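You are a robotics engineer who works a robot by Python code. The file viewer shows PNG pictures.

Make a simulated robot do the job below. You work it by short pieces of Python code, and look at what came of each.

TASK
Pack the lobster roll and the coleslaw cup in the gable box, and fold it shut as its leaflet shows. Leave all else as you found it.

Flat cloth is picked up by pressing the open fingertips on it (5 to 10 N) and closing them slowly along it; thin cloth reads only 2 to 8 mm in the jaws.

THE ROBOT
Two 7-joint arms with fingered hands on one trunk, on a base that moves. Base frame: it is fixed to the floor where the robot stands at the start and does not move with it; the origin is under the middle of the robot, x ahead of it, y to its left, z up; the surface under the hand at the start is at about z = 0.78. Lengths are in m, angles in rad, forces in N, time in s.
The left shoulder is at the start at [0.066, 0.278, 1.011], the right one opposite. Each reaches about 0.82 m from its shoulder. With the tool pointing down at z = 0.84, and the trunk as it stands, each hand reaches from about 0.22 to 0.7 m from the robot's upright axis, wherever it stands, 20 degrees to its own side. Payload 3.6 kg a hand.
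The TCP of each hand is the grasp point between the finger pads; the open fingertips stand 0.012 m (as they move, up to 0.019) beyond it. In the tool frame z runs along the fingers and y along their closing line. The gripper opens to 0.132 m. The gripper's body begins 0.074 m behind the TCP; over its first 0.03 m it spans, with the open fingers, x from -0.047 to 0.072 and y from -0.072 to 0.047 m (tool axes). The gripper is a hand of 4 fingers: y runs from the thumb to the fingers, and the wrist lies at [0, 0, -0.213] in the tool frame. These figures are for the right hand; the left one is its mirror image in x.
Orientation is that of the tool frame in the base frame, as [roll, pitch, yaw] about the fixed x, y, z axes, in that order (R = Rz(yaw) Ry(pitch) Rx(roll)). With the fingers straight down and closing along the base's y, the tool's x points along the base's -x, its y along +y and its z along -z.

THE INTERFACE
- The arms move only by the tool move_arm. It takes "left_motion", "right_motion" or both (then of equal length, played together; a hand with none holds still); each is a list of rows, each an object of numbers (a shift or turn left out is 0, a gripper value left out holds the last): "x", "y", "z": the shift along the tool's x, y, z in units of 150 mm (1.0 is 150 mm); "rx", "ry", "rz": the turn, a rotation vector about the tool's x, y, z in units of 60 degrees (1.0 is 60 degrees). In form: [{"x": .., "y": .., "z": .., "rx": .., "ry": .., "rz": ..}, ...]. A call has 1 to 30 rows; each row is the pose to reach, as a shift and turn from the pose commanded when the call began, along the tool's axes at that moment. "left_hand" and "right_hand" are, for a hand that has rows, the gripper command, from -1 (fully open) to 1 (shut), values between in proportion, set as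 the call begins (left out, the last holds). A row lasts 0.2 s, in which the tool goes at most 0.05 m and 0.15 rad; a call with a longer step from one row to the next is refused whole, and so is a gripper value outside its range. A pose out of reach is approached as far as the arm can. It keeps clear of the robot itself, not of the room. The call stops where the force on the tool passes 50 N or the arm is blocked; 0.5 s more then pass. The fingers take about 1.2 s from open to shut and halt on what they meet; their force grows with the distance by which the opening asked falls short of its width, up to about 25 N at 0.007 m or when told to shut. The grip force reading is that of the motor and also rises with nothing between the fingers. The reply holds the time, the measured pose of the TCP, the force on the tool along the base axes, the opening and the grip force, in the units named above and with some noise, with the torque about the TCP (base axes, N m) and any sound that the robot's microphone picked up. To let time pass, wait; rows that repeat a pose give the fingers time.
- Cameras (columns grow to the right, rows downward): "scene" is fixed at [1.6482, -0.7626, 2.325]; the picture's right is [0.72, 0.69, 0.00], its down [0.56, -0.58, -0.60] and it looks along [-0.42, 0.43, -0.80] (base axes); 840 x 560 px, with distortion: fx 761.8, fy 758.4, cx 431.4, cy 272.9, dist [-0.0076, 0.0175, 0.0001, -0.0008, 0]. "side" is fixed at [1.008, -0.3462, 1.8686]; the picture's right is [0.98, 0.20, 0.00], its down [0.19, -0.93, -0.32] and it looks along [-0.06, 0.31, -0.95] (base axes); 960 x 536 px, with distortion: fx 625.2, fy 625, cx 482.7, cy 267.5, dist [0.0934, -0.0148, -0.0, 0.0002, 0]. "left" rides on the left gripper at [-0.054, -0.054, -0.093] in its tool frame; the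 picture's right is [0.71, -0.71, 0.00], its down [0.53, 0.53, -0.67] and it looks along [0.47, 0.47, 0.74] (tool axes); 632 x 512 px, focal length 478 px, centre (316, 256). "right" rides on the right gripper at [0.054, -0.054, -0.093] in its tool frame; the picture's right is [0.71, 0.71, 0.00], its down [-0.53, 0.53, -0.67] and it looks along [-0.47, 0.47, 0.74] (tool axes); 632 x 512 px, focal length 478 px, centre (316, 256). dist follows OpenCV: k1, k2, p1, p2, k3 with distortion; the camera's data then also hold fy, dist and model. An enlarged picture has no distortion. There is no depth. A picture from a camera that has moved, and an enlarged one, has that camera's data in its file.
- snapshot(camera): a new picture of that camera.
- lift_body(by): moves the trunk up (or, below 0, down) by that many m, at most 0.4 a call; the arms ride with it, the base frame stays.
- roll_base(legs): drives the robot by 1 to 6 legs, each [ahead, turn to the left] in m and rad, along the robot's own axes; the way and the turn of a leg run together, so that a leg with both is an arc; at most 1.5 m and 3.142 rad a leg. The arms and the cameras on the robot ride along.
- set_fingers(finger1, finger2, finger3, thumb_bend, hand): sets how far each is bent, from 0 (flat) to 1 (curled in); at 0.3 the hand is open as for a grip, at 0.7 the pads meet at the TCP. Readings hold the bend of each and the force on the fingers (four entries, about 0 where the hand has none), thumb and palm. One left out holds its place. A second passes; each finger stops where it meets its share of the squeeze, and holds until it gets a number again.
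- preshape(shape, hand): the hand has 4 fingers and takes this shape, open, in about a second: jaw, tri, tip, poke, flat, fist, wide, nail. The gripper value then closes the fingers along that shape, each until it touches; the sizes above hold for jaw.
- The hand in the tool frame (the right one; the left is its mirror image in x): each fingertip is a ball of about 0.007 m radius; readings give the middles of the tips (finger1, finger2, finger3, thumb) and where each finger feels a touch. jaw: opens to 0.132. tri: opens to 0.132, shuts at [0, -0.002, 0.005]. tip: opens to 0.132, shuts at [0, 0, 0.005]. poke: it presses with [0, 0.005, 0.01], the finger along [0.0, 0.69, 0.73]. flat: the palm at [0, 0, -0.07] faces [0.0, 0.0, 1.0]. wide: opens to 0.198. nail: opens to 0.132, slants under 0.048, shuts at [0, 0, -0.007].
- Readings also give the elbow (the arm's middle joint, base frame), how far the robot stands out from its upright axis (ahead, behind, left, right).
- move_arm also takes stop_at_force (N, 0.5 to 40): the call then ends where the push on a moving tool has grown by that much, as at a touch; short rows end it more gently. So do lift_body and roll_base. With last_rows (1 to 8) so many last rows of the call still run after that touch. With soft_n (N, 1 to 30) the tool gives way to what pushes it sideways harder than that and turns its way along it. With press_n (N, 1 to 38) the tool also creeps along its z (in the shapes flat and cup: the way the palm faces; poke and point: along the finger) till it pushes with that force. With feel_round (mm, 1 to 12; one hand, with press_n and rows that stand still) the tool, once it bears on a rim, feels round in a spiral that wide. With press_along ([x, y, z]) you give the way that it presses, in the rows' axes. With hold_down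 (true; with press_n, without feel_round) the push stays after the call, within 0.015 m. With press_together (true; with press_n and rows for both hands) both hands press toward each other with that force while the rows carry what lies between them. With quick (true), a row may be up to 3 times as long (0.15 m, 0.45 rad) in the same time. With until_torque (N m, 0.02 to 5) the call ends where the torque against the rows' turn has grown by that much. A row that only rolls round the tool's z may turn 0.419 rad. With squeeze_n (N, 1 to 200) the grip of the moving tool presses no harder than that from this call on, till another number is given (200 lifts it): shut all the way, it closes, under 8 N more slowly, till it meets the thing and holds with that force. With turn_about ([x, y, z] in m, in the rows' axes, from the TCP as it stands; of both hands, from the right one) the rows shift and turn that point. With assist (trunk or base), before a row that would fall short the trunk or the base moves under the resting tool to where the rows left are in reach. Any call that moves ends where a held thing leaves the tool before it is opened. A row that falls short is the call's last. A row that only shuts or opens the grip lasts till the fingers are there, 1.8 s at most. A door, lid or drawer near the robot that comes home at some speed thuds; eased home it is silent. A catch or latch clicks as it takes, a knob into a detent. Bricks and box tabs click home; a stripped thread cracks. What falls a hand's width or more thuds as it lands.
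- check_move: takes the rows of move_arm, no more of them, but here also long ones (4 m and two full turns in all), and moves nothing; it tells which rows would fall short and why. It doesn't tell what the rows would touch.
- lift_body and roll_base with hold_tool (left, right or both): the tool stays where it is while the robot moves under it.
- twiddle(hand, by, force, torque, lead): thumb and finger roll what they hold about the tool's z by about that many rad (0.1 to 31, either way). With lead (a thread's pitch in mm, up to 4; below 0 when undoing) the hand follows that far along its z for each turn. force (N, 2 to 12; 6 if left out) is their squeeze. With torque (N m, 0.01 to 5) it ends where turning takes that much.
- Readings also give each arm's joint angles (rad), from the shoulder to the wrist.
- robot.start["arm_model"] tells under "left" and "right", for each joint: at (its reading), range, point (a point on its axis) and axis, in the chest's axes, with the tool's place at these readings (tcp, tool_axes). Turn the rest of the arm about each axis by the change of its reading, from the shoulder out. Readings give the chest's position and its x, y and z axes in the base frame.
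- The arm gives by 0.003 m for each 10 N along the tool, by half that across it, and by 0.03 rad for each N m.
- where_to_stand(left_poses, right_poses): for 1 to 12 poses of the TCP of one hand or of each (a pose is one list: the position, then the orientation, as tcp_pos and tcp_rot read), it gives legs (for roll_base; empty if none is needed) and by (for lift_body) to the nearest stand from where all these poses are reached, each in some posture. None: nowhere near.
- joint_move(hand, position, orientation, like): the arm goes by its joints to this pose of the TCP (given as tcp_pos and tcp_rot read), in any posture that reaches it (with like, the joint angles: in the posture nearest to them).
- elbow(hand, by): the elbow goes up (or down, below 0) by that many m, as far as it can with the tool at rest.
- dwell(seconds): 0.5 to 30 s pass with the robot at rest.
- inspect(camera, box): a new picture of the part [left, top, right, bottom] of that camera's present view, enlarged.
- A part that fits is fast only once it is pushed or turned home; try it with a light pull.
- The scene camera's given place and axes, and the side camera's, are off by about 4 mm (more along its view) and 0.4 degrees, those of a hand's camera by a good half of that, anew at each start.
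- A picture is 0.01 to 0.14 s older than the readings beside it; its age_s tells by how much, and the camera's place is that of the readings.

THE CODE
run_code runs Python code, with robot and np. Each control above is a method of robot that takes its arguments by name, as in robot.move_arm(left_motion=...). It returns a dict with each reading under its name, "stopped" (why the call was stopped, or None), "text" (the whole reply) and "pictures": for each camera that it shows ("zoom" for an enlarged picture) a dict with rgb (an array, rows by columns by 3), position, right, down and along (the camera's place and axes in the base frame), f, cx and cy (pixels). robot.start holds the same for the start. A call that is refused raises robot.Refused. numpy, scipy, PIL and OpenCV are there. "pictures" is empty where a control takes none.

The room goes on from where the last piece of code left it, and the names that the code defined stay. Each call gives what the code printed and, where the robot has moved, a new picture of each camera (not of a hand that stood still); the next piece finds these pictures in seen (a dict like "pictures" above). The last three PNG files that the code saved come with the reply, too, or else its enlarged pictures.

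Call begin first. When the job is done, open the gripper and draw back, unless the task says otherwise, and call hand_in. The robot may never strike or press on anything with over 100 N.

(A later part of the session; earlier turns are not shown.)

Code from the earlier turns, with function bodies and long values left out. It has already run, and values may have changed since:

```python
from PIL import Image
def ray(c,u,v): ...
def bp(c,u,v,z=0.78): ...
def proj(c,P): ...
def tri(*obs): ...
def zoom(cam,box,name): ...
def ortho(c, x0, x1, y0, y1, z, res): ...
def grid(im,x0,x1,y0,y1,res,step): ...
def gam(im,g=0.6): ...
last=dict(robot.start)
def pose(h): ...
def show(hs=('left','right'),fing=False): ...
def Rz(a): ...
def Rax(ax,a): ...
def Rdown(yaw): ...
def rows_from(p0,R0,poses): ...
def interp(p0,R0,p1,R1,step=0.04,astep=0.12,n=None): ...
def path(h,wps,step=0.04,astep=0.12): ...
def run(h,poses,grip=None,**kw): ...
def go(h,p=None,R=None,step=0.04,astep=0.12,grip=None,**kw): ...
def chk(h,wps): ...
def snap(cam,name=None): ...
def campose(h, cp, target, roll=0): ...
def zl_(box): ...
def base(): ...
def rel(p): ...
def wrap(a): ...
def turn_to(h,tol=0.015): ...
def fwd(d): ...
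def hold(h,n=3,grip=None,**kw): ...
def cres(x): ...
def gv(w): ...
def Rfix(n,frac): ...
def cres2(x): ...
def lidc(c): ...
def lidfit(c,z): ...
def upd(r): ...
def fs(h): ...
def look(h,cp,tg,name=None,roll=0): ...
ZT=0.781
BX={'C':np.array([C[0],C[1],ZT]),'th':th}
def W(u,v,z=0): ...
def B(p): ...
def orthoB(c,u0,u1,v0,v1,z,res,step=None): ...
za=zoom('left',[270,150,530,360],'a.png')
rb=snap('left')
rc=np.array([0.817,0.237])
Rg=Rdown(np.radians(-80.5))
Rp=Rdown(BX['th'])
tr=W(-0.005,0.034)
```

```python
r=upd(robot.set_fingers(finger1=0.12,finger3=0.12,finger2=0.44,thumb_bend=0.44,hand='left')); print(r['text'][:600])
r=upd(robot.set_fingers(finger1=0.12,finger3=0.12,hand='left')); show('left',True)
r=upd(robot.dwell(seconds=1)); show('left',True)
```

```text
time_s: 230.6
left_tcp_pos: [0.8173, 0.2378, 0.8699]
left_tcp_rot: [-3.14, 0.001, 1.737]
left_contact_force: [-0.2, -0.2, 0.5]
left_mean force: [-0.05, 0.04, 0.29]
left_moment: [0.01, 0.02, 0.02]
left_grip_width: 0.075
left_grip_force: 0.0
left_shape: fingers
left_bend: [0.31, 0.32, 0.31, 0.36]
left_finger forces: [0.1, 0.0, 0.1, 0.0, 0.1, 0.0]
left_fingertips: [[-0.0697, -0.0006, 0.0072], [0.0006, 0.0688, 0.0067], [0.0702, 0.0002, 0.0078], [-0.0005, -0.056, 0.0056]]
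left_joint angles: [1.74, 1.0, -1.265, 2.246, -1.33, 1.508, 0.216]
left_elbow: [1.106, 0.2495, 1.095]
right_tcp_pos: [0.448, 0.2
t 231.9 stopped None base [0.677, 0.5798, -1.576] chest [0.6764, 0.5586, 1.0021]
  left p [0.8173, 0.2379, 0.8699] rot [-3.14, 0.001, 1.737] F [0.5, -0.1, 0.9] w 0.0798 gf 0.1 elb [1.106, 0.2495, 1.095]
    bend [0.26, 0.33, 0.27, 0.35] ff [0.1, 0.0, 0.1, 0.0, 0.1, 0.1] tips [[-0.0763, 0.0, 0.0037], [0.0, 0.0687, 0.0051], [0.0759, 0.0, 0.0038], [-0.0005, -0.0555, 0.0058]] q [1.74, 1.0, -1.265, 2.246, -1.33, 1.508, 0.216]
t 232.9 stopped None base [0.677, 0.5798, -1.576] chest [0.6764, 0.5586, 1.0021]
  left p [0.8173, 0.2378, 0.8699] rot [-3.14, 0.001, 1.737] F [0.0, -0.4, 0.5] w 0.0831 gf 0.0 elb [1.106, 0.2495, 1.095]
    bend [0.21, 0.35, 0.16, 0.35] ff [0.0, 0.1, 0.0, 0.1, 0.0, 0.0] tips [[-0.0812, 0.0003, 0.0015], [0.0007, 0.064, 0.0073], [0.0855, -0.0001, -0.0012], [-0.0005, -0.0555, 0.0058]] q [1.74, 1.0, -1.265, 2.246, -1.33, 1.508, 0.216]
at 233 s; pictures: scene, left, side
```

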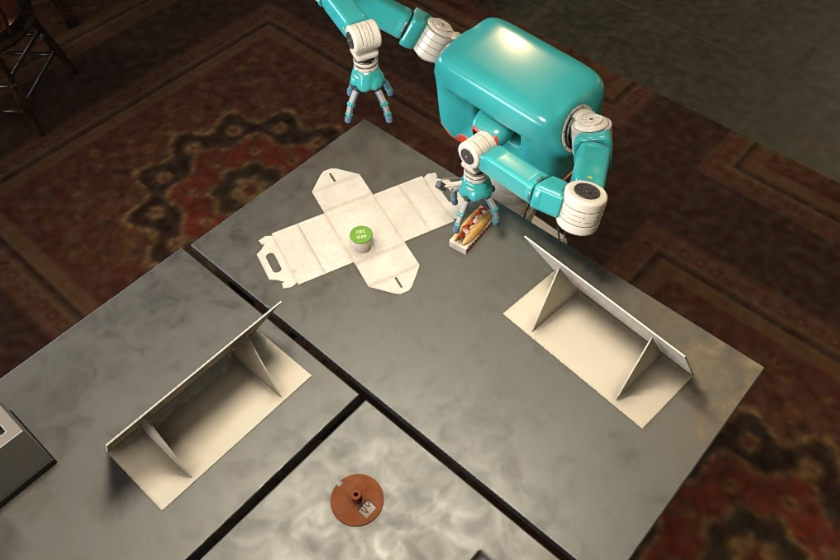

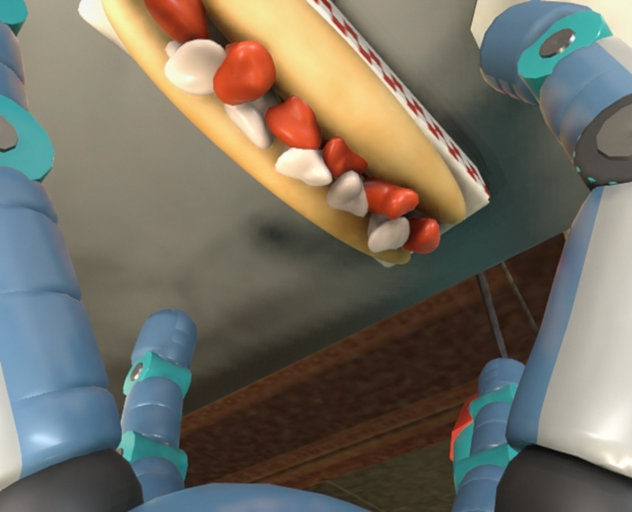

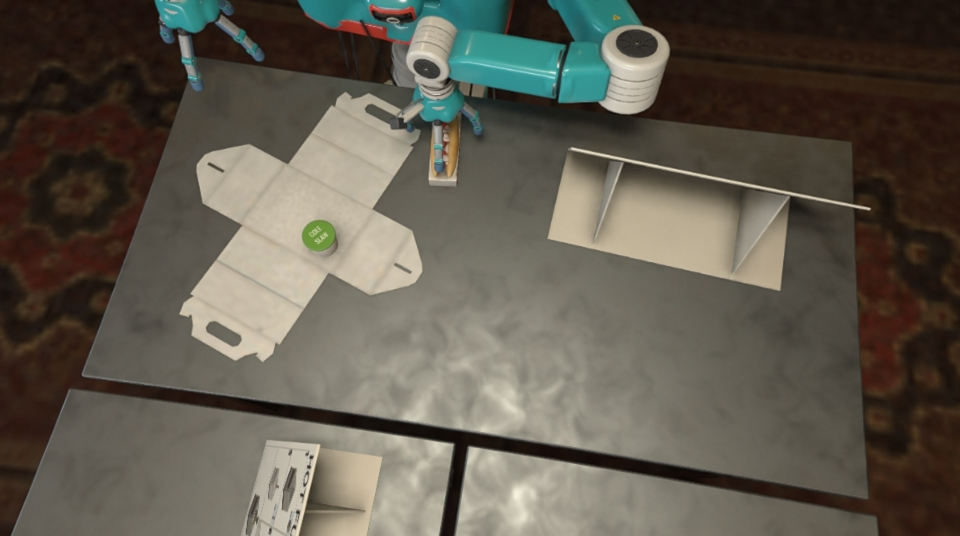

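```python
hold('left',1,squeeze_n=10)
r=upd(robot.set_fingers(finger1=0.12,finger3=0.12,hand='left')); show('left',True)
r=upd(robot.dwell(seconds=2)); show('left',True)
r=upd(robot.set_fingers(finger2=0.44,thumb_bend=0.44,hand='left')); show('left',True)
r=upd(robot.dwell(seconds=1)); show('left',True)
```

```text
t 234.9 stopped None base [0.677, 0.5798, -1.576] chest [0.6764, 0.5586, 1.0021]
  left p [0.8173, 0.2379, 0.8699] rot [-3.14, 0.001, 1.737] F [0.3, -0.3, -0.7] w 0.0887 gf 0.0 elb [1.106, 0.2495, 1.095]
    bend [0.12, 0.41, 0.12, 0.43] ff [0.1, 0.1, 0.0, 0.0, 0.0, 0.1] tips [[-0.0915, 0.0004, -0.0052], [0.0004, 0.0535, 0.0054], [0.0902, -0.0004, -0.005], [0.0002, -0.0496, 0.0048]] q [1.74, 1.0, -1.265, 2.246, -1.33, 1.508, 0.216]
t 236.9 stopped None base [0.677, 0.5798, -1.576] chest [0.6764, 0.5586, 1.0021]
  left p [0.8173, 0.2378, 0.8699] rot [-3.14, 0.001, 1.737] F [-0.6, 0.9, -0.7] w 0.0886 gf 0.1 elb [1.106, 0.2495, 1.095]
    bend [0.12, 0.44, 0.12, 0.44] ff [0.0, 0.0, 0.1, 0.0, 0.0, 0.0] tips [[-0.0899, -0.0001, -0.0051], [-0.0006, 0.0502, 0.0057], [0.0902, -0.0004, -0.005], [0.0002, -0.0496, 0.0048]] q [1.74, 1.0, -1.265, 2.246, -1.33, 1.508, 0.216]
t 237.7 stopped None base [0.677, 0.5798, -1.576] chest [0.6764, 0.5586, 1.0021]
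  left p [0.8173, 0.2379, 0.8699] rot [-3.14, 0.001, 1.737] F [-0.3, 0.4, -0.7] w 0.0886 gf 0.0 elb [1.106, 0.2495, 1.095]
    bend [0.12, 0.44, 0.12, 0.44] ff [0.0, 0.0, 0.0, 0.0, 0.0, 0.1] tips [[-0.0899, -0.0001, -0.0051], [-0.0006, 0.0502, 0.0057], [0.0902, -0.0004, -0.005], [0.0002, -0.0496, 0.0048]] q [1.74, 1.0, -1.265, 2.246, -1.33, 1.508, 0.216]
t 238.7 stopped None base [0.677, 0.5798, -1.576] chest [0.6764, 0.5586, 1.0021]
  left p [0.8173, 0.2379, 0.8699] rot [-3.14, 0.001, 1.737] F [0.3, 0.0, -0.6] w 0.0886 gf 0.2 elb [1.106, 0.2495, 1.095]
    bend [0.12, 0.44, 0.12, 0.44] ff [0.1, 0.0, 0.1, 0.0, 0.1, 0.0] tips [[-0.0899, -0.0001, -0.0051], [-0.0006, 0.0502, 0.0057], [0.0902, -0.0004, -0.005], [0.0002, -0.0496, 0.0048]] q [1.74, 1.0, -1.265, 2.246, -1.33, 1.508, 0.216]
at 239 s; pictures: scene, left, side
```

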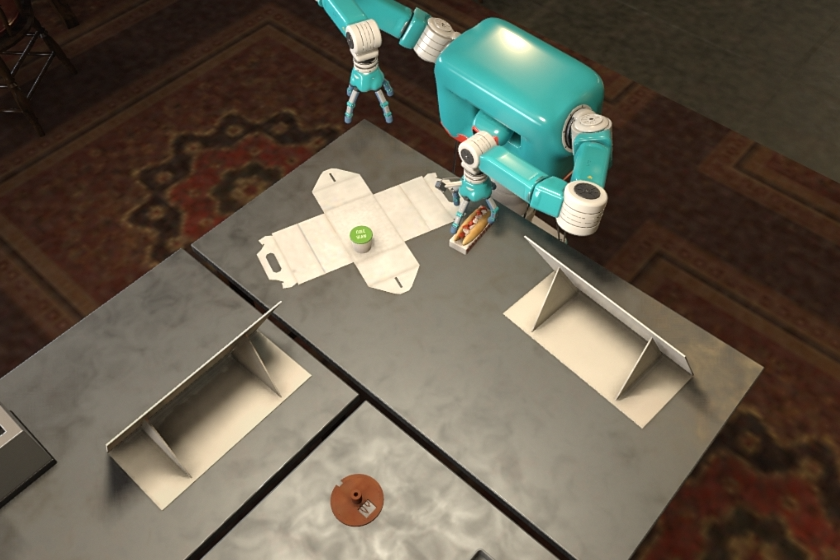

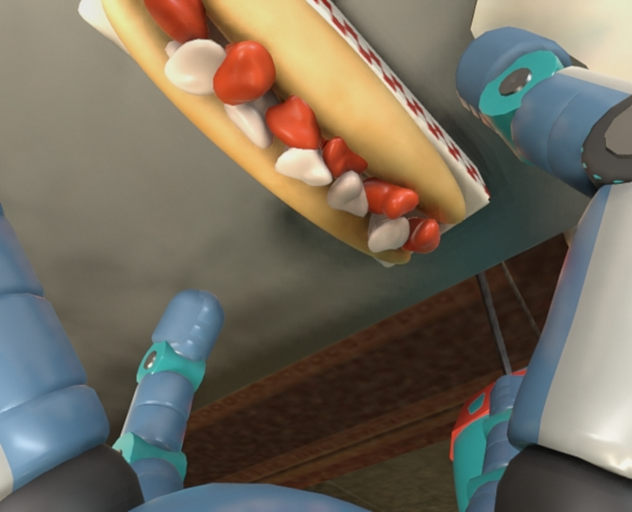

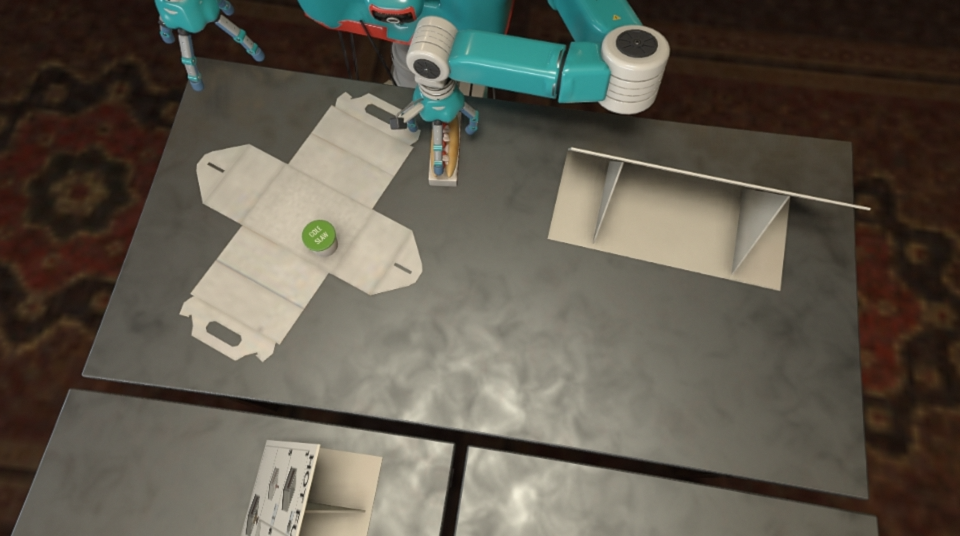

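```python
r=go('left',[*rc,0.803],Rg,step=0.005,stop_at_force=2.0); show('left',True); fs('left')
```

```text
t 242.0 stopped None base [0.677, 0.5798, -1.576] chest [0.6764, 0.5586, 1.002]
  left p [0.8161, 0.2367, 0.8031] rot [-3.14, 0.001, 1.737] F [-0.1, -0.2, -0.3] w 0.0886 gf 0.1 elb [1.1032, 0.245, 1.0574]
    bend [0.12, 0.44, 0.12, 0.44] ff [0.0, 0.0, 0.0, 0.0, 0.0, 0.1] tips [[-0.0903, 0.0, -0.0065], [-0.0006, 0.0502, 0.0057], [0.0902, -0.0004, -0.005], [0.0002, -0.0496, 0.0048]] q [1.63, 0.949, -1.377, 2.264, -1.522, 1.424, 0.25]
    left w 0.0886 ff [0.0, 0.0, 0.0, 0.0, 0.0, 0.1] touch None F [-0.1, -0.2, -0.3]
at 242 s; pictures: scene, left, side
```

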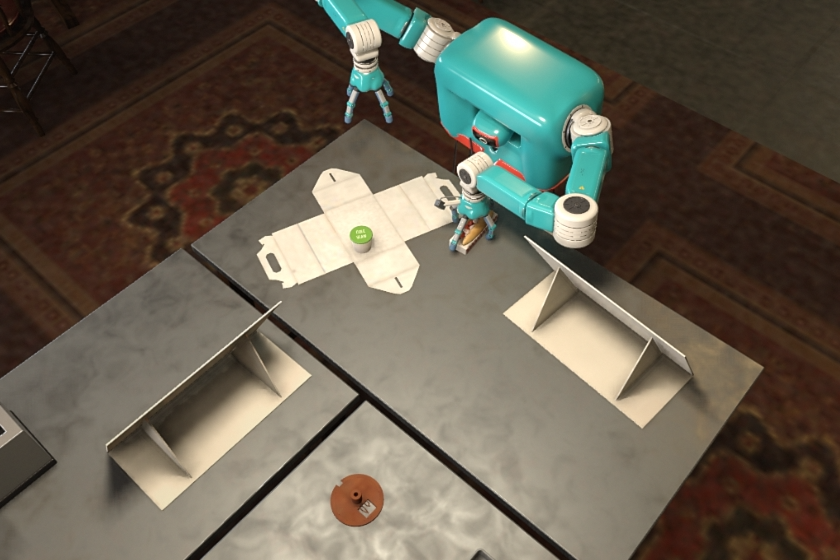

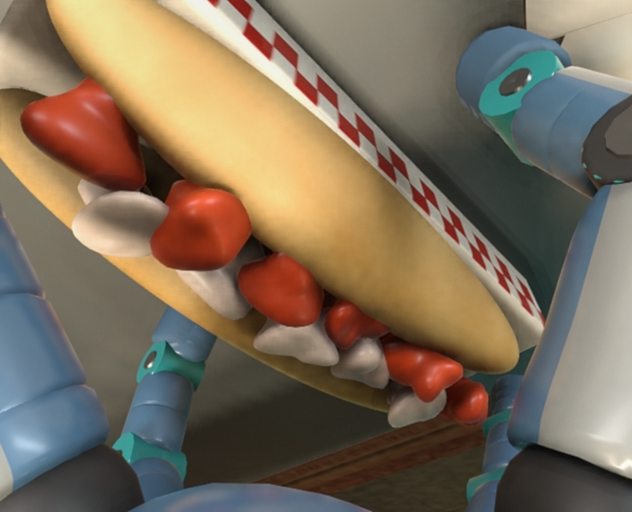

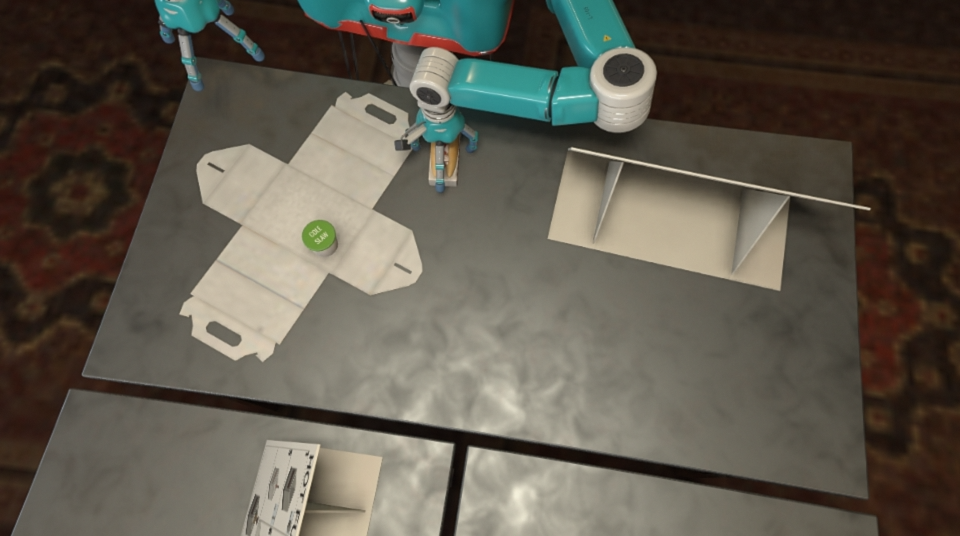

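```python
hold('left',1,squeeze_n=8)
upd(robot.set_fingers(finger2=0.53,thumb_bend=0.53,finger1=0.20,finger3=0.20,hand='left')); upd(robot.dwell(seconds=1)); show('left',True); fs('left')
upd(robot.set_fingers(finger2=0.57,thumb_bend=0.57,hand='left')); upd(robot.dwell(seconds=1)); show('left',True); fs('left')
upd(robot.set_fingers(finger1=0.26,finger3=0.26,hand='left')); upd(robot.dwell(seconds=1)); show('left',True); fs('left')
```

```text
t 244.6 stopped None base [0.677, 0.5798, -1.576] chest [0.6764, 0.5587, 1.002]
  left p [0.8164, 0.2367, 0.8035] rot [-3.14, 0.001, 1.737] F [0.3, -0.2, 1.4] w 0.0757 gf 0.9 elb [1.105, 0.2418, 1.0583]
    bend [0.2, 0.53, 0.2, 0.53] ff [0.1, 0.9, 0.7, 0.0, 0.1, 0.0] tips [[-0.0826, 0.0001, 0.001], [0.0004, 0.0335, 0.0051], [0.0827, -0.0002, 0.0003], [0.0001, -0.0354, 0.0049]] q [1.63, 0.949, -1.375, 2.264, -1.52, 1.424, 0.25]
    left w 0.0757 ff [0.1, 0.9, 0.7, 0.0, 0.1, 0.0] touch [None, [-0.0002, 0.0294, 0.0062], [0.0762, -0.0004, -0.003], None] F [0.42, 0.44, 0.67]
t 246.6 stopped None base [0.677, 0.5798, -1.576] chest [0.6763, 0.5586, 1.0019]
  left p [0.816, 0.2366, 0.8032] rot [-3.14, 0.001, 1.737] F [-0.3, 0.3, -0.2] w 0.073 gf 2.4 elb [1.1014, 0.2424, 1.057]
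    bend [0.2, 0.55, 0.19, 0.57] ff [0.0, 2.4, 0.1, 0.0, 3.0, 0.0] tips [[-0.0826, 0.0001, 0.001], [0.0, 0.0316, 0.0062], [0.0838, -0.0006, -0.0002], [-0.0003, -0.0287, 0.0062]] q [1.63, 0.949, -1.377, 2.264, -1.52, 1.424, 0.25]
    left w 0.073 ff [0.0, 2.4, 0.1, 0.0, 3.0, 0.0] touch [None, [0.0003, 0.0259, 0.0056], None, [0.0001, -0.0235, 0.0049]] F [-0.62, -0.07, 0.03]
t 248.5 stopped None base [0.677, 0.5798, -1.576] chest [0.6764, 0.5587, 1.002]
  left p [0.8164, 0.2367, 0.8035] rot [-3.14, 0.001, 1.737] F [1.0, 0.0, 0.2] w 0.0705 gf 3.2 elb [1.1043, 0.2442, 1.0583]
    bend [0.24, 0.56, 0.23, 0.55] ff [1.8, 2.4, 1.7, 0.0, 0.7, 0.2] tips [[-0.0791, 0.0005, 0.0018], [-0.0001, 0.0291, 0.0062], [0.0808, -0.0001, 0.0016], [-0.0012, -0.0312, 0.0052]] q [1.63, 0.949, -1.377, 2.265, -1.52, 1.424, 0.25]
    left w 0.0705 ff [1.8, 2.4, 1.7, 0.0, 0.7, 0.2] touch [[-0.0726, 0.0002, -0.0021], [-0.0012, 0.0281, 0.006], [0.074, 0.0003, -0.0037], [-0.0003, -0.0254, 0.0051]] F [1.08, 0.21, 0.66]
at 249 s; pictures: scene, left, side
```

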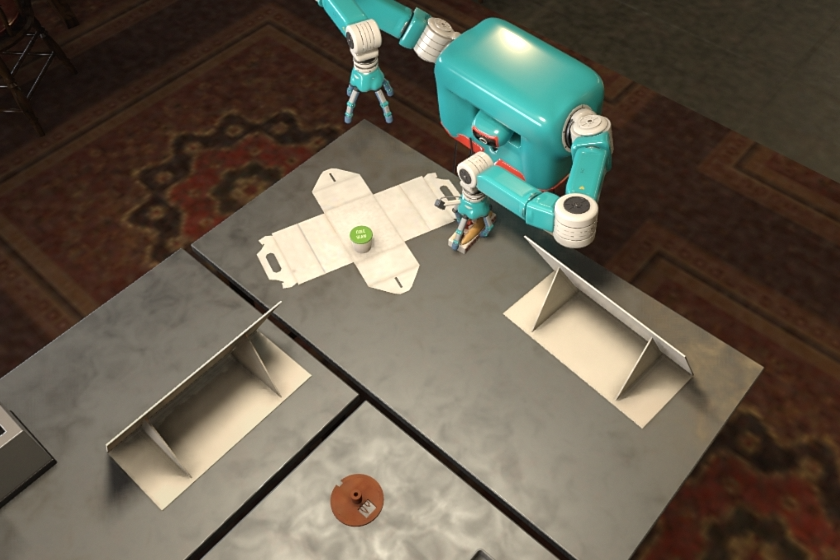

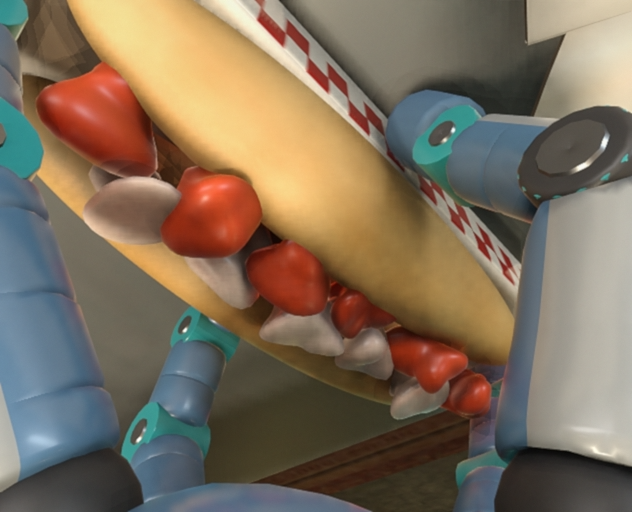

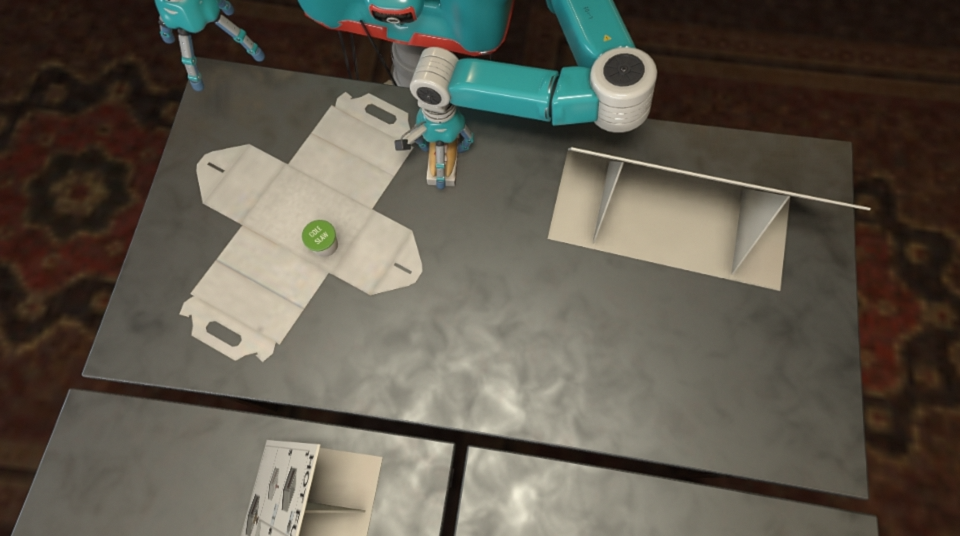

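```python
hold('left',1,squeeze_n=14)
upd(robot.set_fingers(finger2=0.58,thumb_bend=0.58,finger1=0.27,finger3=0.27,hand='left')); upd(robot.dwell(seconds=1.5)); fs('left')
go('left',[*rc,0.815],Rg,step=0.003); upd(robot.dwell(seconds=2)); show('left',True); fs('left')
```

```text
left w 0.0679 ff [4.8, 3.7, 3.8, 0.0, 4.2, 0.0] touch [[-0.0742, 0.0, -0.0029], [0.0007, 0.0257, 0.0071], [0.0766, -0.0003, -0.0019], [-0.0001, -0.0228, 0.0053]] F [-0.11, -0.88, 2.02]
t 254.9 stopped None base [0.677, 0.5798, -1.576] chest [0.6764, 0.5585, 1.0019]
  left p [0.8193, 0.238, 0.8147] rot [-3.14, 0.001, 1.737] F [0.2, 0.0, -2.4] w 0.0672 gf 7.4 elb [1.107, 0.2451, 1.0628]
    bend [0.25, 0.56, 0.23, 0.57] ff [3.9, 3.5, 3.0, 0.0, 4.1, 0.0] tips [[-0.0786, 0.0006, 0.0031], [0.0006, 0.0298, 0.007], [0.0804, 0.0, 0.0023], [0.0001, -0.0268, 0.0048]] q [1.646, 0.967, -1.356, 2.274, -1.489, 1.436, 0.246]
    left w 0.0672 ff [3.9, 3.5, 3.0, 0.0, 4.1, 0.0] touch [[-0.0723, 0.0002, -0.0017], [-0.0008, 0.0251, 0.0079], [0.0727, 0.0002, -0.001], [-0.0006, -0.0242, 0.005]] F [0.2, 0.02, -1.95]
at 255 s; pictures: scene, left, side
```

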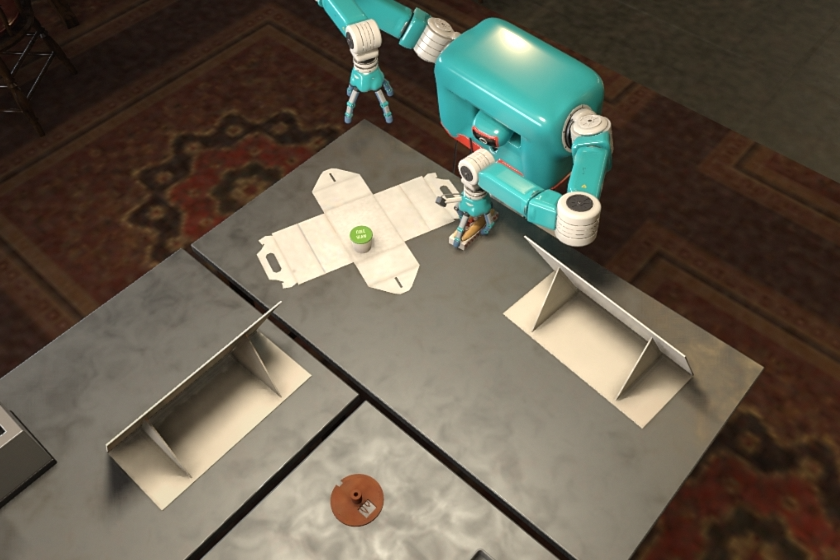

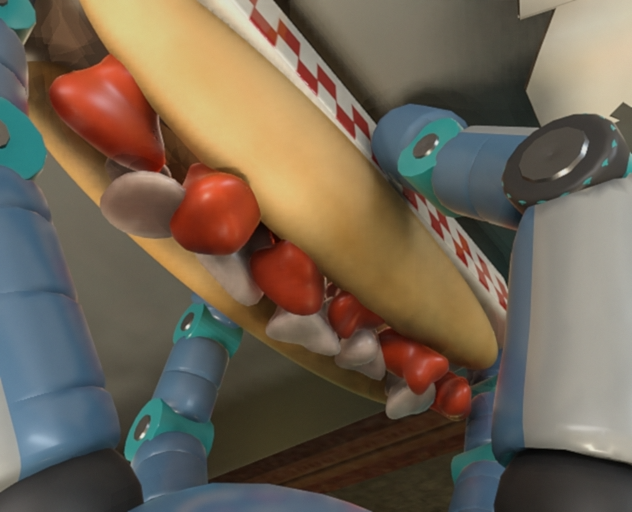

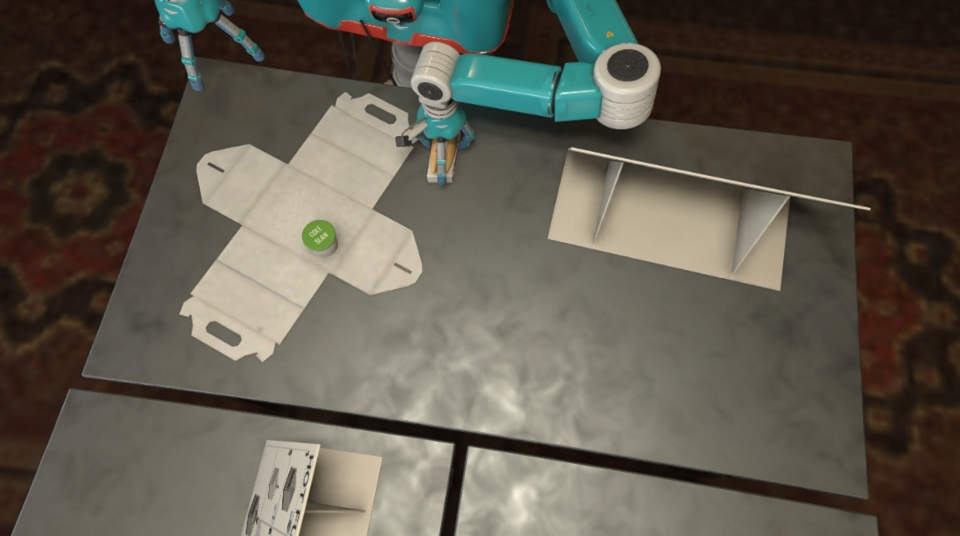

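```python
go('left',[0.80,0.225,0.825],Rg,step=0.01)
a=W(0.0,0.075)
go('left',[a[0],a[1],0.825],Rp,step=0.012,astep=0.06); fs('left')
go('left',[tr[0],tr[1],0.818],Rp,step=0.008); fs('left'); show('left')
cr=snap('right'); 
Image.fromarray(orthoB(cr,-0.15,0.15,-0.12,0.12,0.016,0.0004,0.05)).save('a.png')
```

```text
left w 0.0665 ff [3.6, 3.2, 2.9, 0.1, 4.0, 0.0] touch [[-0.0713, -0.0001, -0.0008], [0.0003, 0.0252, 0.0065], [0.0731, 0.0002, -0.0015], [0.0004, -0.0212, 0.004]] F [0.2, -0.6, -1.8]
    left w 0.0665 ff [3.6, 3.3, 2.8, 0.0, 4.0, 0.0] touch [[-0.0708, -0.0004, -0.001], [-0.0007, 0.0256, 0.0069], [0.0731, -0.0002, -0.0014], [-0.0006, -0.0216, 0.0049]] F [-0.4, 0.6, -2.4]
t 261.7 stopped None base [0.677, 0.5798, -1.576] chest [0.6764, 0.5584, 1.0019]
  left p [0.603, 0.0832, 0.817] rot [3.141, -0.003, 2.835] F [-0.4, 0.6, -2.4] w 0.0665 gf 7.0 elb [0.8601, 0.217, 1.0464]
at 262 s; pictures: scene, left, side, a.png
```

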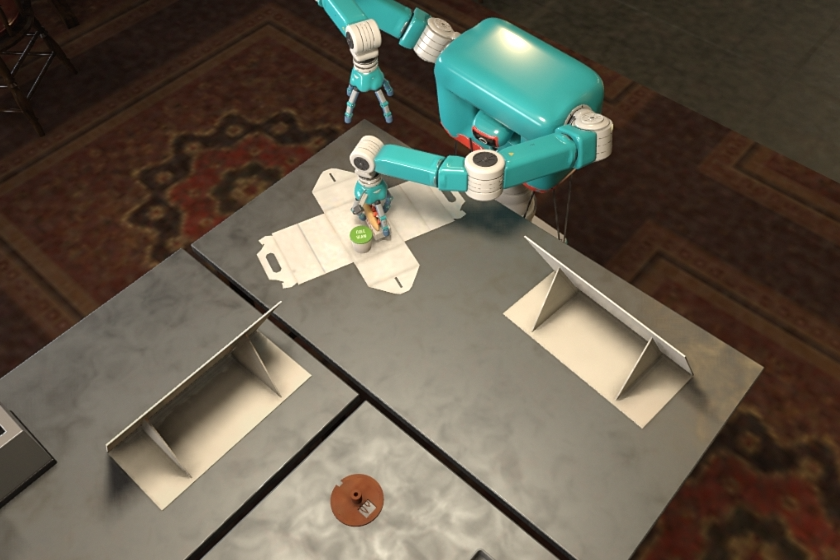

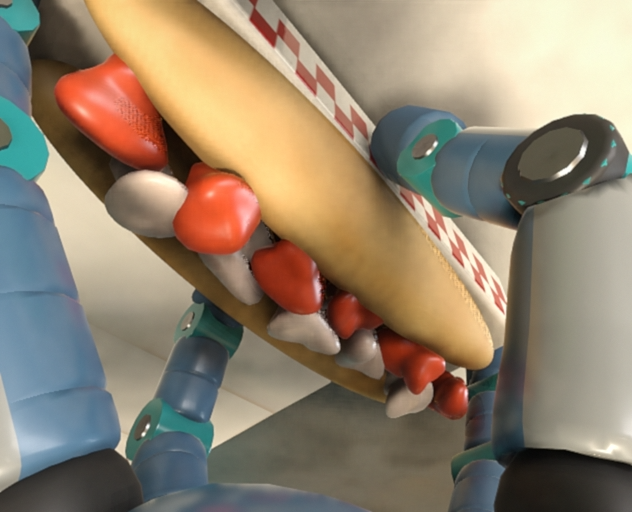

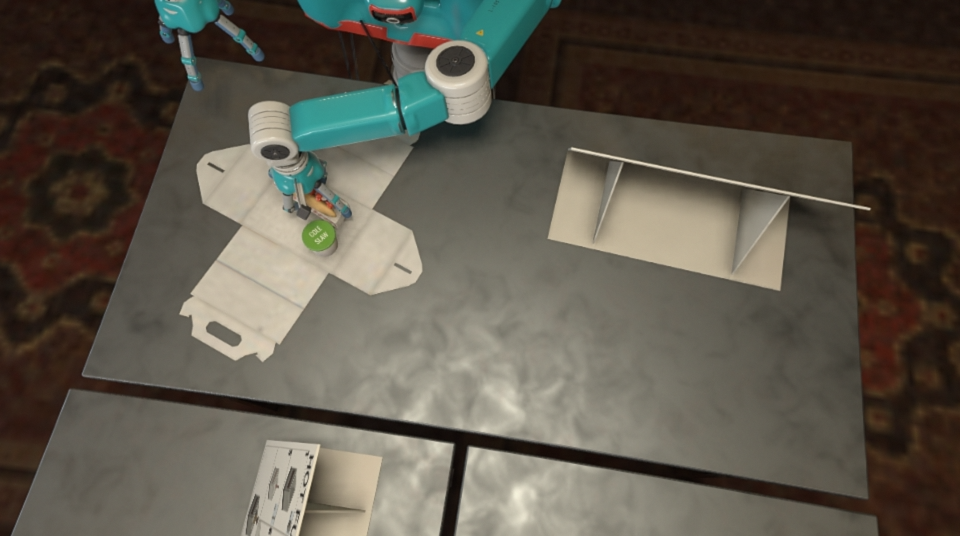

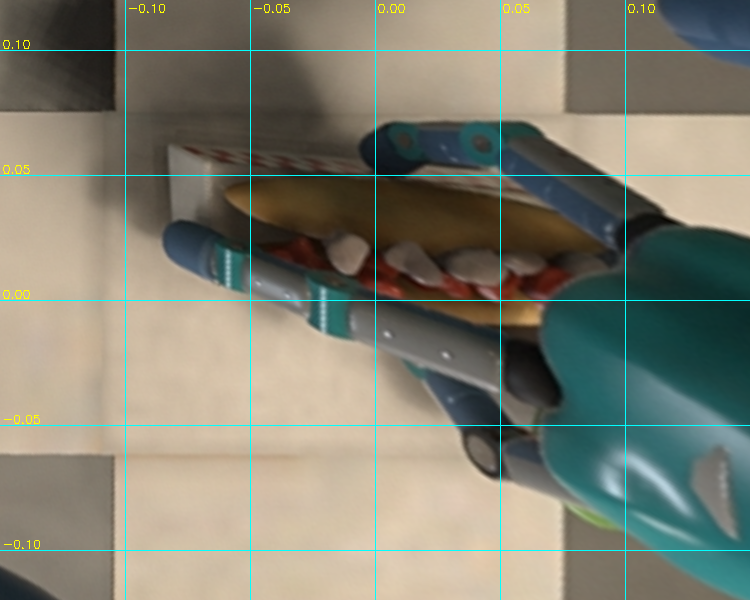

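```python
Rp2=Rdown(BX['th']+np.radians(4)); tr=W(-0.005,0.035)
go('left',[tr[0],tr[1],0.813],Rp2,step=0.004,astep=0.03)
r=go('left',[tr[0],tr[1],0.797],Rp2,step=0.002,stop_at_force=2.0); show('left'); fs('left')
if r['stopped']:
    upd(robot.set_fingers(finger1=0.13,finger3=0.13,finger2=0.47,thumb_bend=0.47,hand='left')); upd(robot.dwell(seconds=1.5)); show('left',True); fs('left')
```

```text
STOPPED stopped in row 6 (left hand): the force on the tool changed by as much as was asked; the commanded pose now lies on the row's line, as far along as the tool got
t 264.5 stopped stopped in row 6 (left hand): the force on the tool changed by as much as was asked; the commanded pose now lies on the row's line, as far along as the tool got base [0.677, 0.5798, -1.576] chest [0.6763, 0.5585, 1.0019]
  left p [0.6048, 0.0848, 0.8061] rot [3.14, 0.001, 2.906] F [0.6, 0.9, -1.1] w 0.0664 gf 7.0 elb [0.8608, 0.2155, 1.0423]
    left w 0.0664 ff [3.7, 3.6, 3.0, 0.0, 3.8, 0.0] touch [[-0.0715, 0.0003, -0.0009], [0.0001, 0.0248, 0.0075], [0.0735, -0.0004, -0.0004], [0.0005, -0.0212, 0.0045]] F [0.6, 0.9, -1.1]
t 266.9 stopped None base [0.677, 0.5798, -1.576] chest [0.6763, 0.5585, 1.002]
  left p [0.6053, 0.0849, 0.806] rot [-3.141, 0.002, 2.906] F [0.3, 0.2, 0.4] w 0.086 gf 0.3 elb [0.8628, 0.2107, 1.0432]
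    bend [0.12, 0.47, 0.12, 0.47] ff [0.0, 0.0, 0.2, 0.0, 0.1, 0.0] tips [[-0.0895, -0.0002, -0.005], [-0.0006, 0.0442, 0.0051], [0.0892, 0.0002, -0.0026], [-0.0003, -0.0441, 0.0046]] q [1.81, 0.173, -1.412, 1.019, -1.422, 1.484, 0.969]
    left w 0.086 ff [0.0, 0.0, 0.2, 0.0, 0.1, 0.0] touch [None, None, [0.0598, 0.0003, -0.0267], None] F [-0.16, 0.05, 0.45]
at 267 s; pictures: scene, left, side
```

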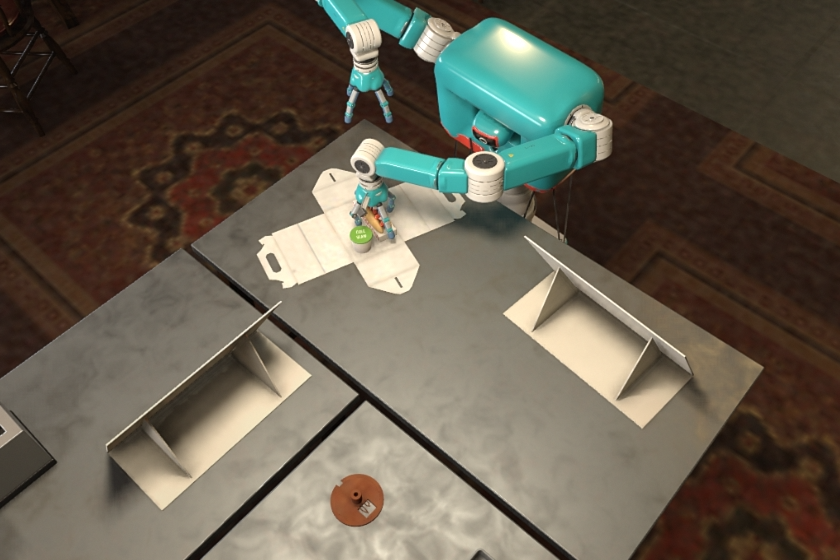

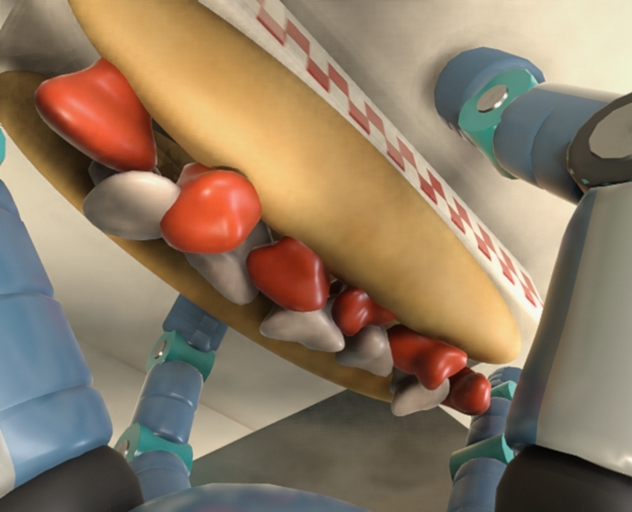

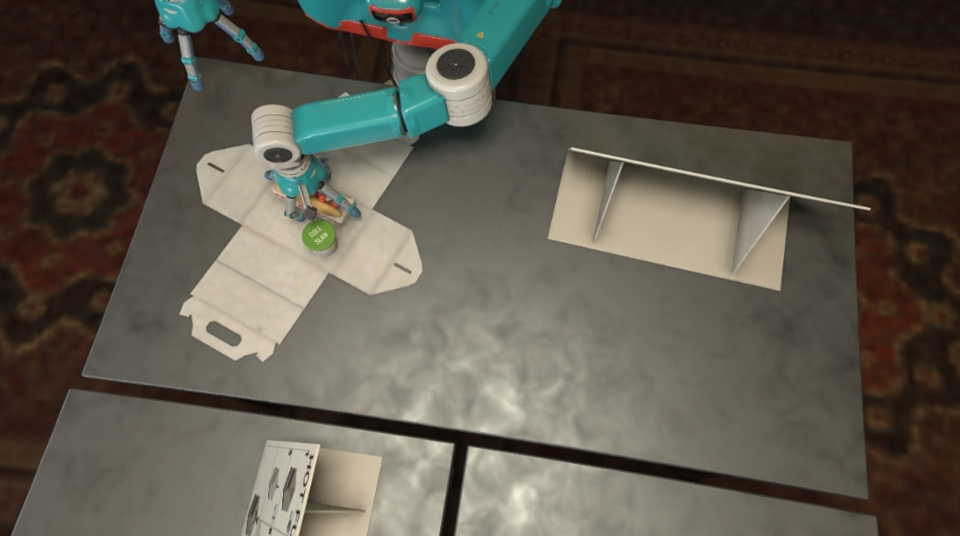

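```python
go('left',[tr[0],tr[1],0.87],step=0.008)
go('left',[0.86,0.22,0.98],Rdown(-np.pi/2),step=0.03)
upd(robot.preshape(shape='jaw',hand='left'))
upd(robot.preshape(shape='wide',hand='right'))
c1=look('right',[0.54,0.12,1.13],[0.60,0.06,0.78])
Image.fromarray(orthoB(c1,-0.26,0.26,-0.2,0.3,0.001,0.0005,0.05)).save('a.png'); show()
```

```text
t 275.2 stopped None base [0.677, 0.5798, -1.576] chest [0.6759, 0.5585, 1.0023]
  left p [0.8597, 0.218, 0.9794] rot [3.139, 0.001, 1.568] F [-0.7, 0.3, 0.3] w 0.1317 gf 0.1 elb [1.1342, 0.2797, 1.1159]
  right p [0.5575, 0.1035, 1.0132] rot [-2.784, -0.341, 1.514] F [-0.9, -0.2, 0.7] w 0.1949 gf 0.1 elb [0.4485, 0.2578, 1.1941]
at 275 s; pictures: scene, right, left, side, a.png
```

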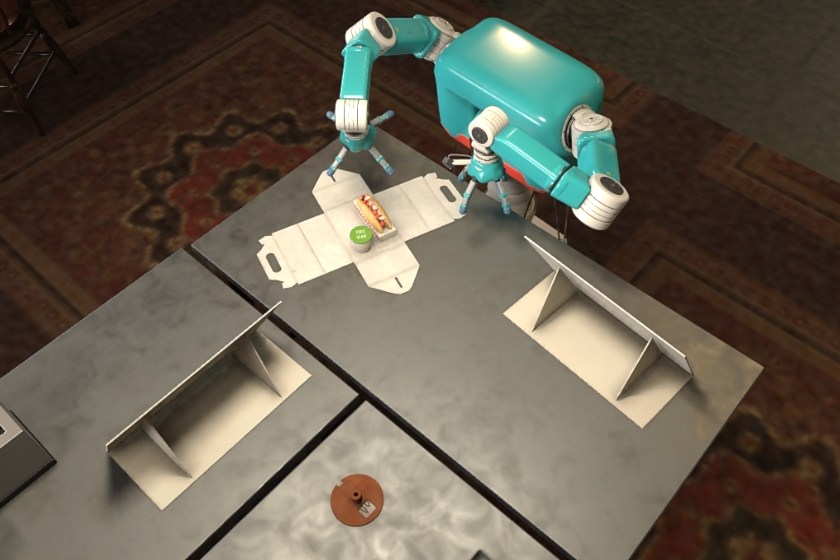

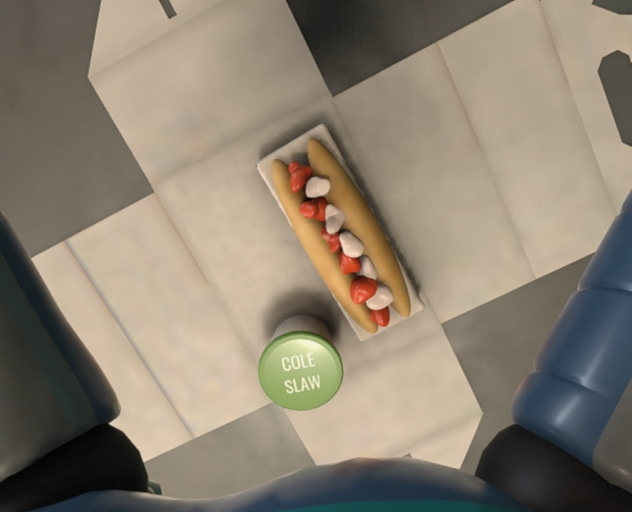

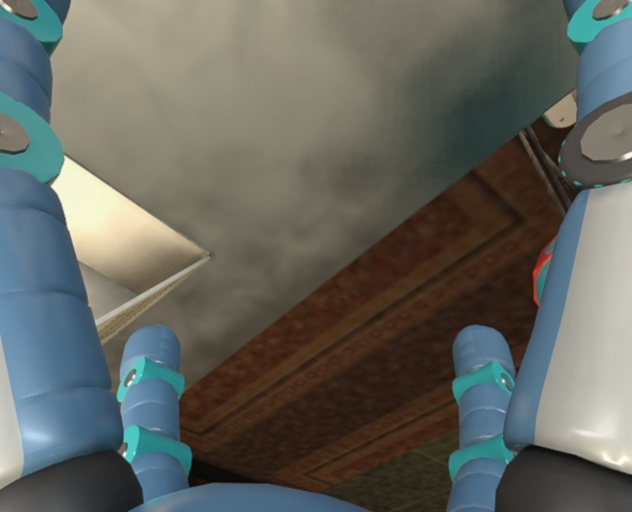

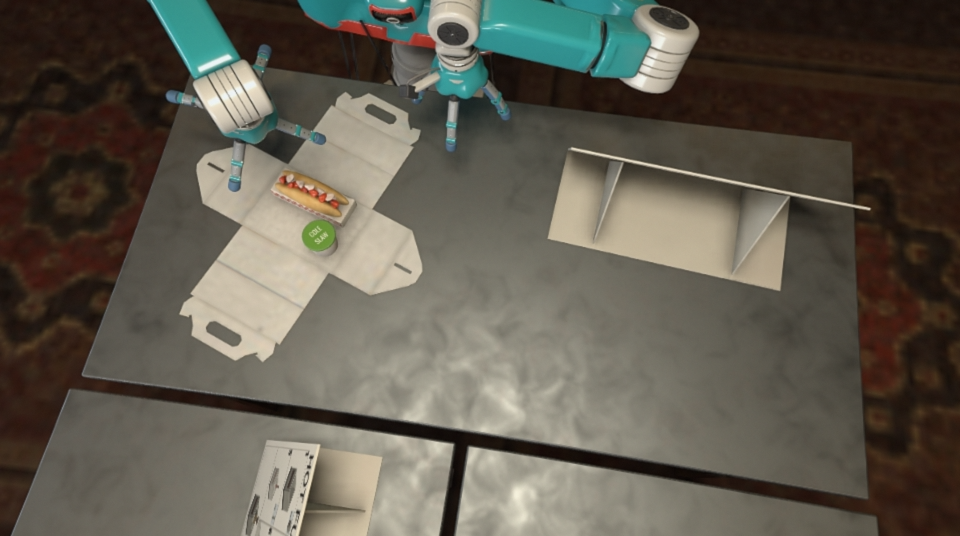

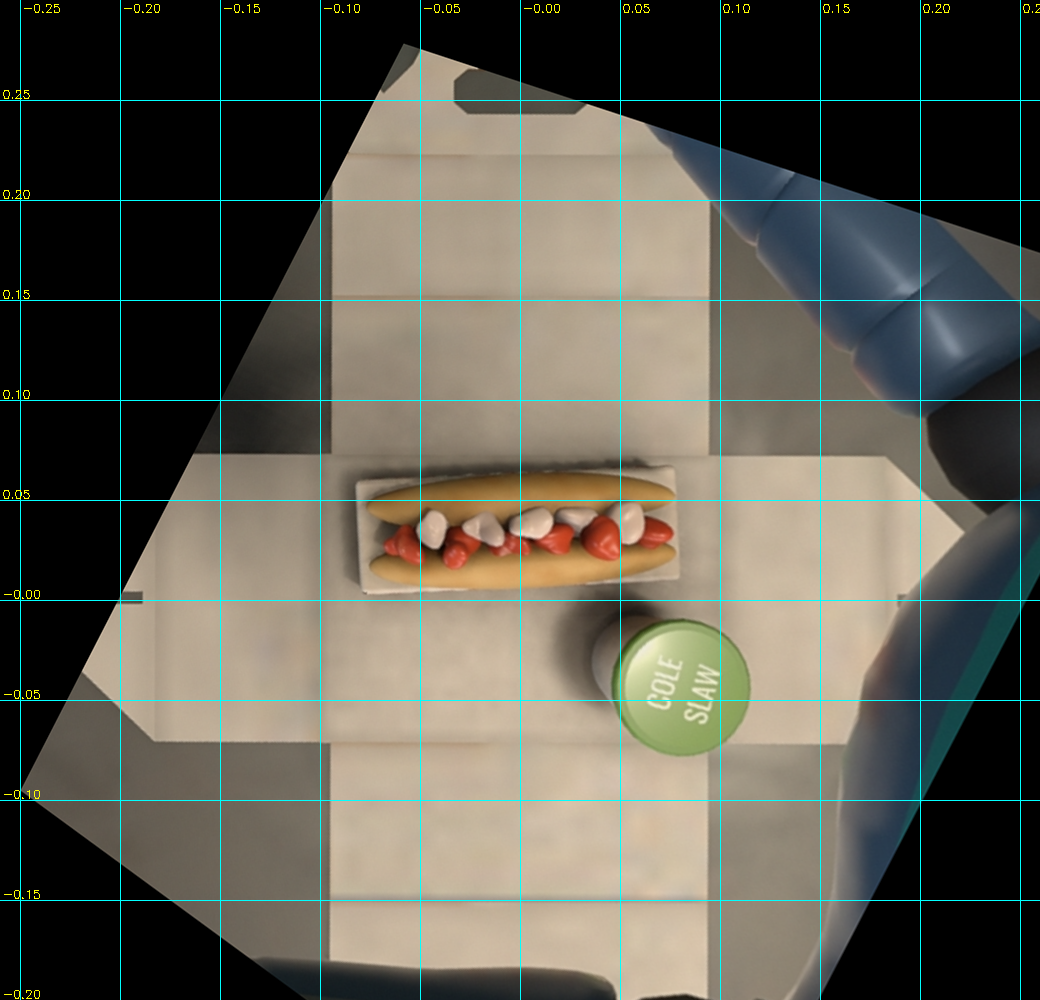

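```python
go('right',[0.45,0.22,1.0],Rdown(-np.pi/2))
fwd(-0.10)
upd(robot.preshape(shape='nail',hand='left')); show('left',True)
for w in (0.06,0.045,0.03,0.015):
    hold('left',3,grip=gv(w),squeeze_n=10); print(w,last['left_grip_width'],last['left_bend'],last['left_fingertips'])
hold('left',3,grip=gv(0.03))
go('left',[0.78,0.26,0.86],Rdown(0))
c=look('right',[0.52,0.28,0.93],[0.78,0.26,0.85])
z=zoom('right',[216,166,416,346],'a.png'); Image.fromarray(gam(z['rgb'][::-1,::-1],0.7)).save('a.png'); show()
```

```text
t 279.2 stopped None base [0.678, 0.6786, -1.583] chest [0.6771, 0.6582, 1.0025]
  left p [0.8598, 0.3198, 0.9788] rot [3.139, 0.0, 1.565] F [-1.0, -0.4, 1.3] w 0.1321 gf 0.1 elb [1.1292, 0.3777, 1.1145]
    bend [0.08, 0.29, 0.07, 0.27] ff [0.1, 0.0, 0.0, 0.1, 0.0, 0.1] tips [[-0.0935, 0.0003, -0.008], [0.0001, 0.0723, 0.0057], [0.0936, 0.0003, -0.0074], [-0.0001, -0.0727, 0.0051]] q [1.761, 1.114, -0.977, 2.087, -1.115, 1.801, -0.115]
0.06 0.0595 [0.04, 0.53, 0.06, 0.42] [[-0.0969, 0.0005, -0.0098], [-0.0002, 0.0362, -0.0006], [0.0947, -0.0007, -0.008], [-0.0001, -0.0359, -0.0011]]
0.045 0.0469 [0.05, 0.6, 0.06, 0.49] [[-0.0959, 0.0003, -0.0091], [0.0, 0.0295, -0.0066], [0.0944, -0.0004, -0.0083], [-0.0006, -0.029, -0.0076]]
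0.03 0.0291 [0.08, 0.66, 0.05, 0.55] [[-0.0928, -0.0002, -0.0053], [-0.0003, 0.0212, -0.0074], [0.0963, -0.0001, -0.0102], [0.0003, -0.0218, -0.006]]
0.015 0.0156 [0.09, 0.71, 0.06, 0.59] [[-0.0917, -0.0008, -0.0055], [-0.0002, 0.0141, -0.0067], [0.0946, 0.0, -0.0075], [-0.0008, -0.0153, -0.0065]]
t 292.9 stopped None base [0.678, 0.6786, -1.583] chest [0.6769, 0.6594, 1.002]
  left p [0.7803, 0.2615, 0.8596] rot [3.141, -0.001, 3.137] F [-1.0, -0.4, -0.6] w 0.0293 gf 0.1 elb [1.0612, 0.3261, 1.0799]
  right p [0.6333, 0.2697, 0.8898] rot [2.736, 0.376, 2.2] F [-0.4, 0.2, -0.5] w 0.1957 gf 0.1 elb [0.2676, 0.3753, 1.1616]
at 293 s; pictures: scene, right, left, side, a.png
```

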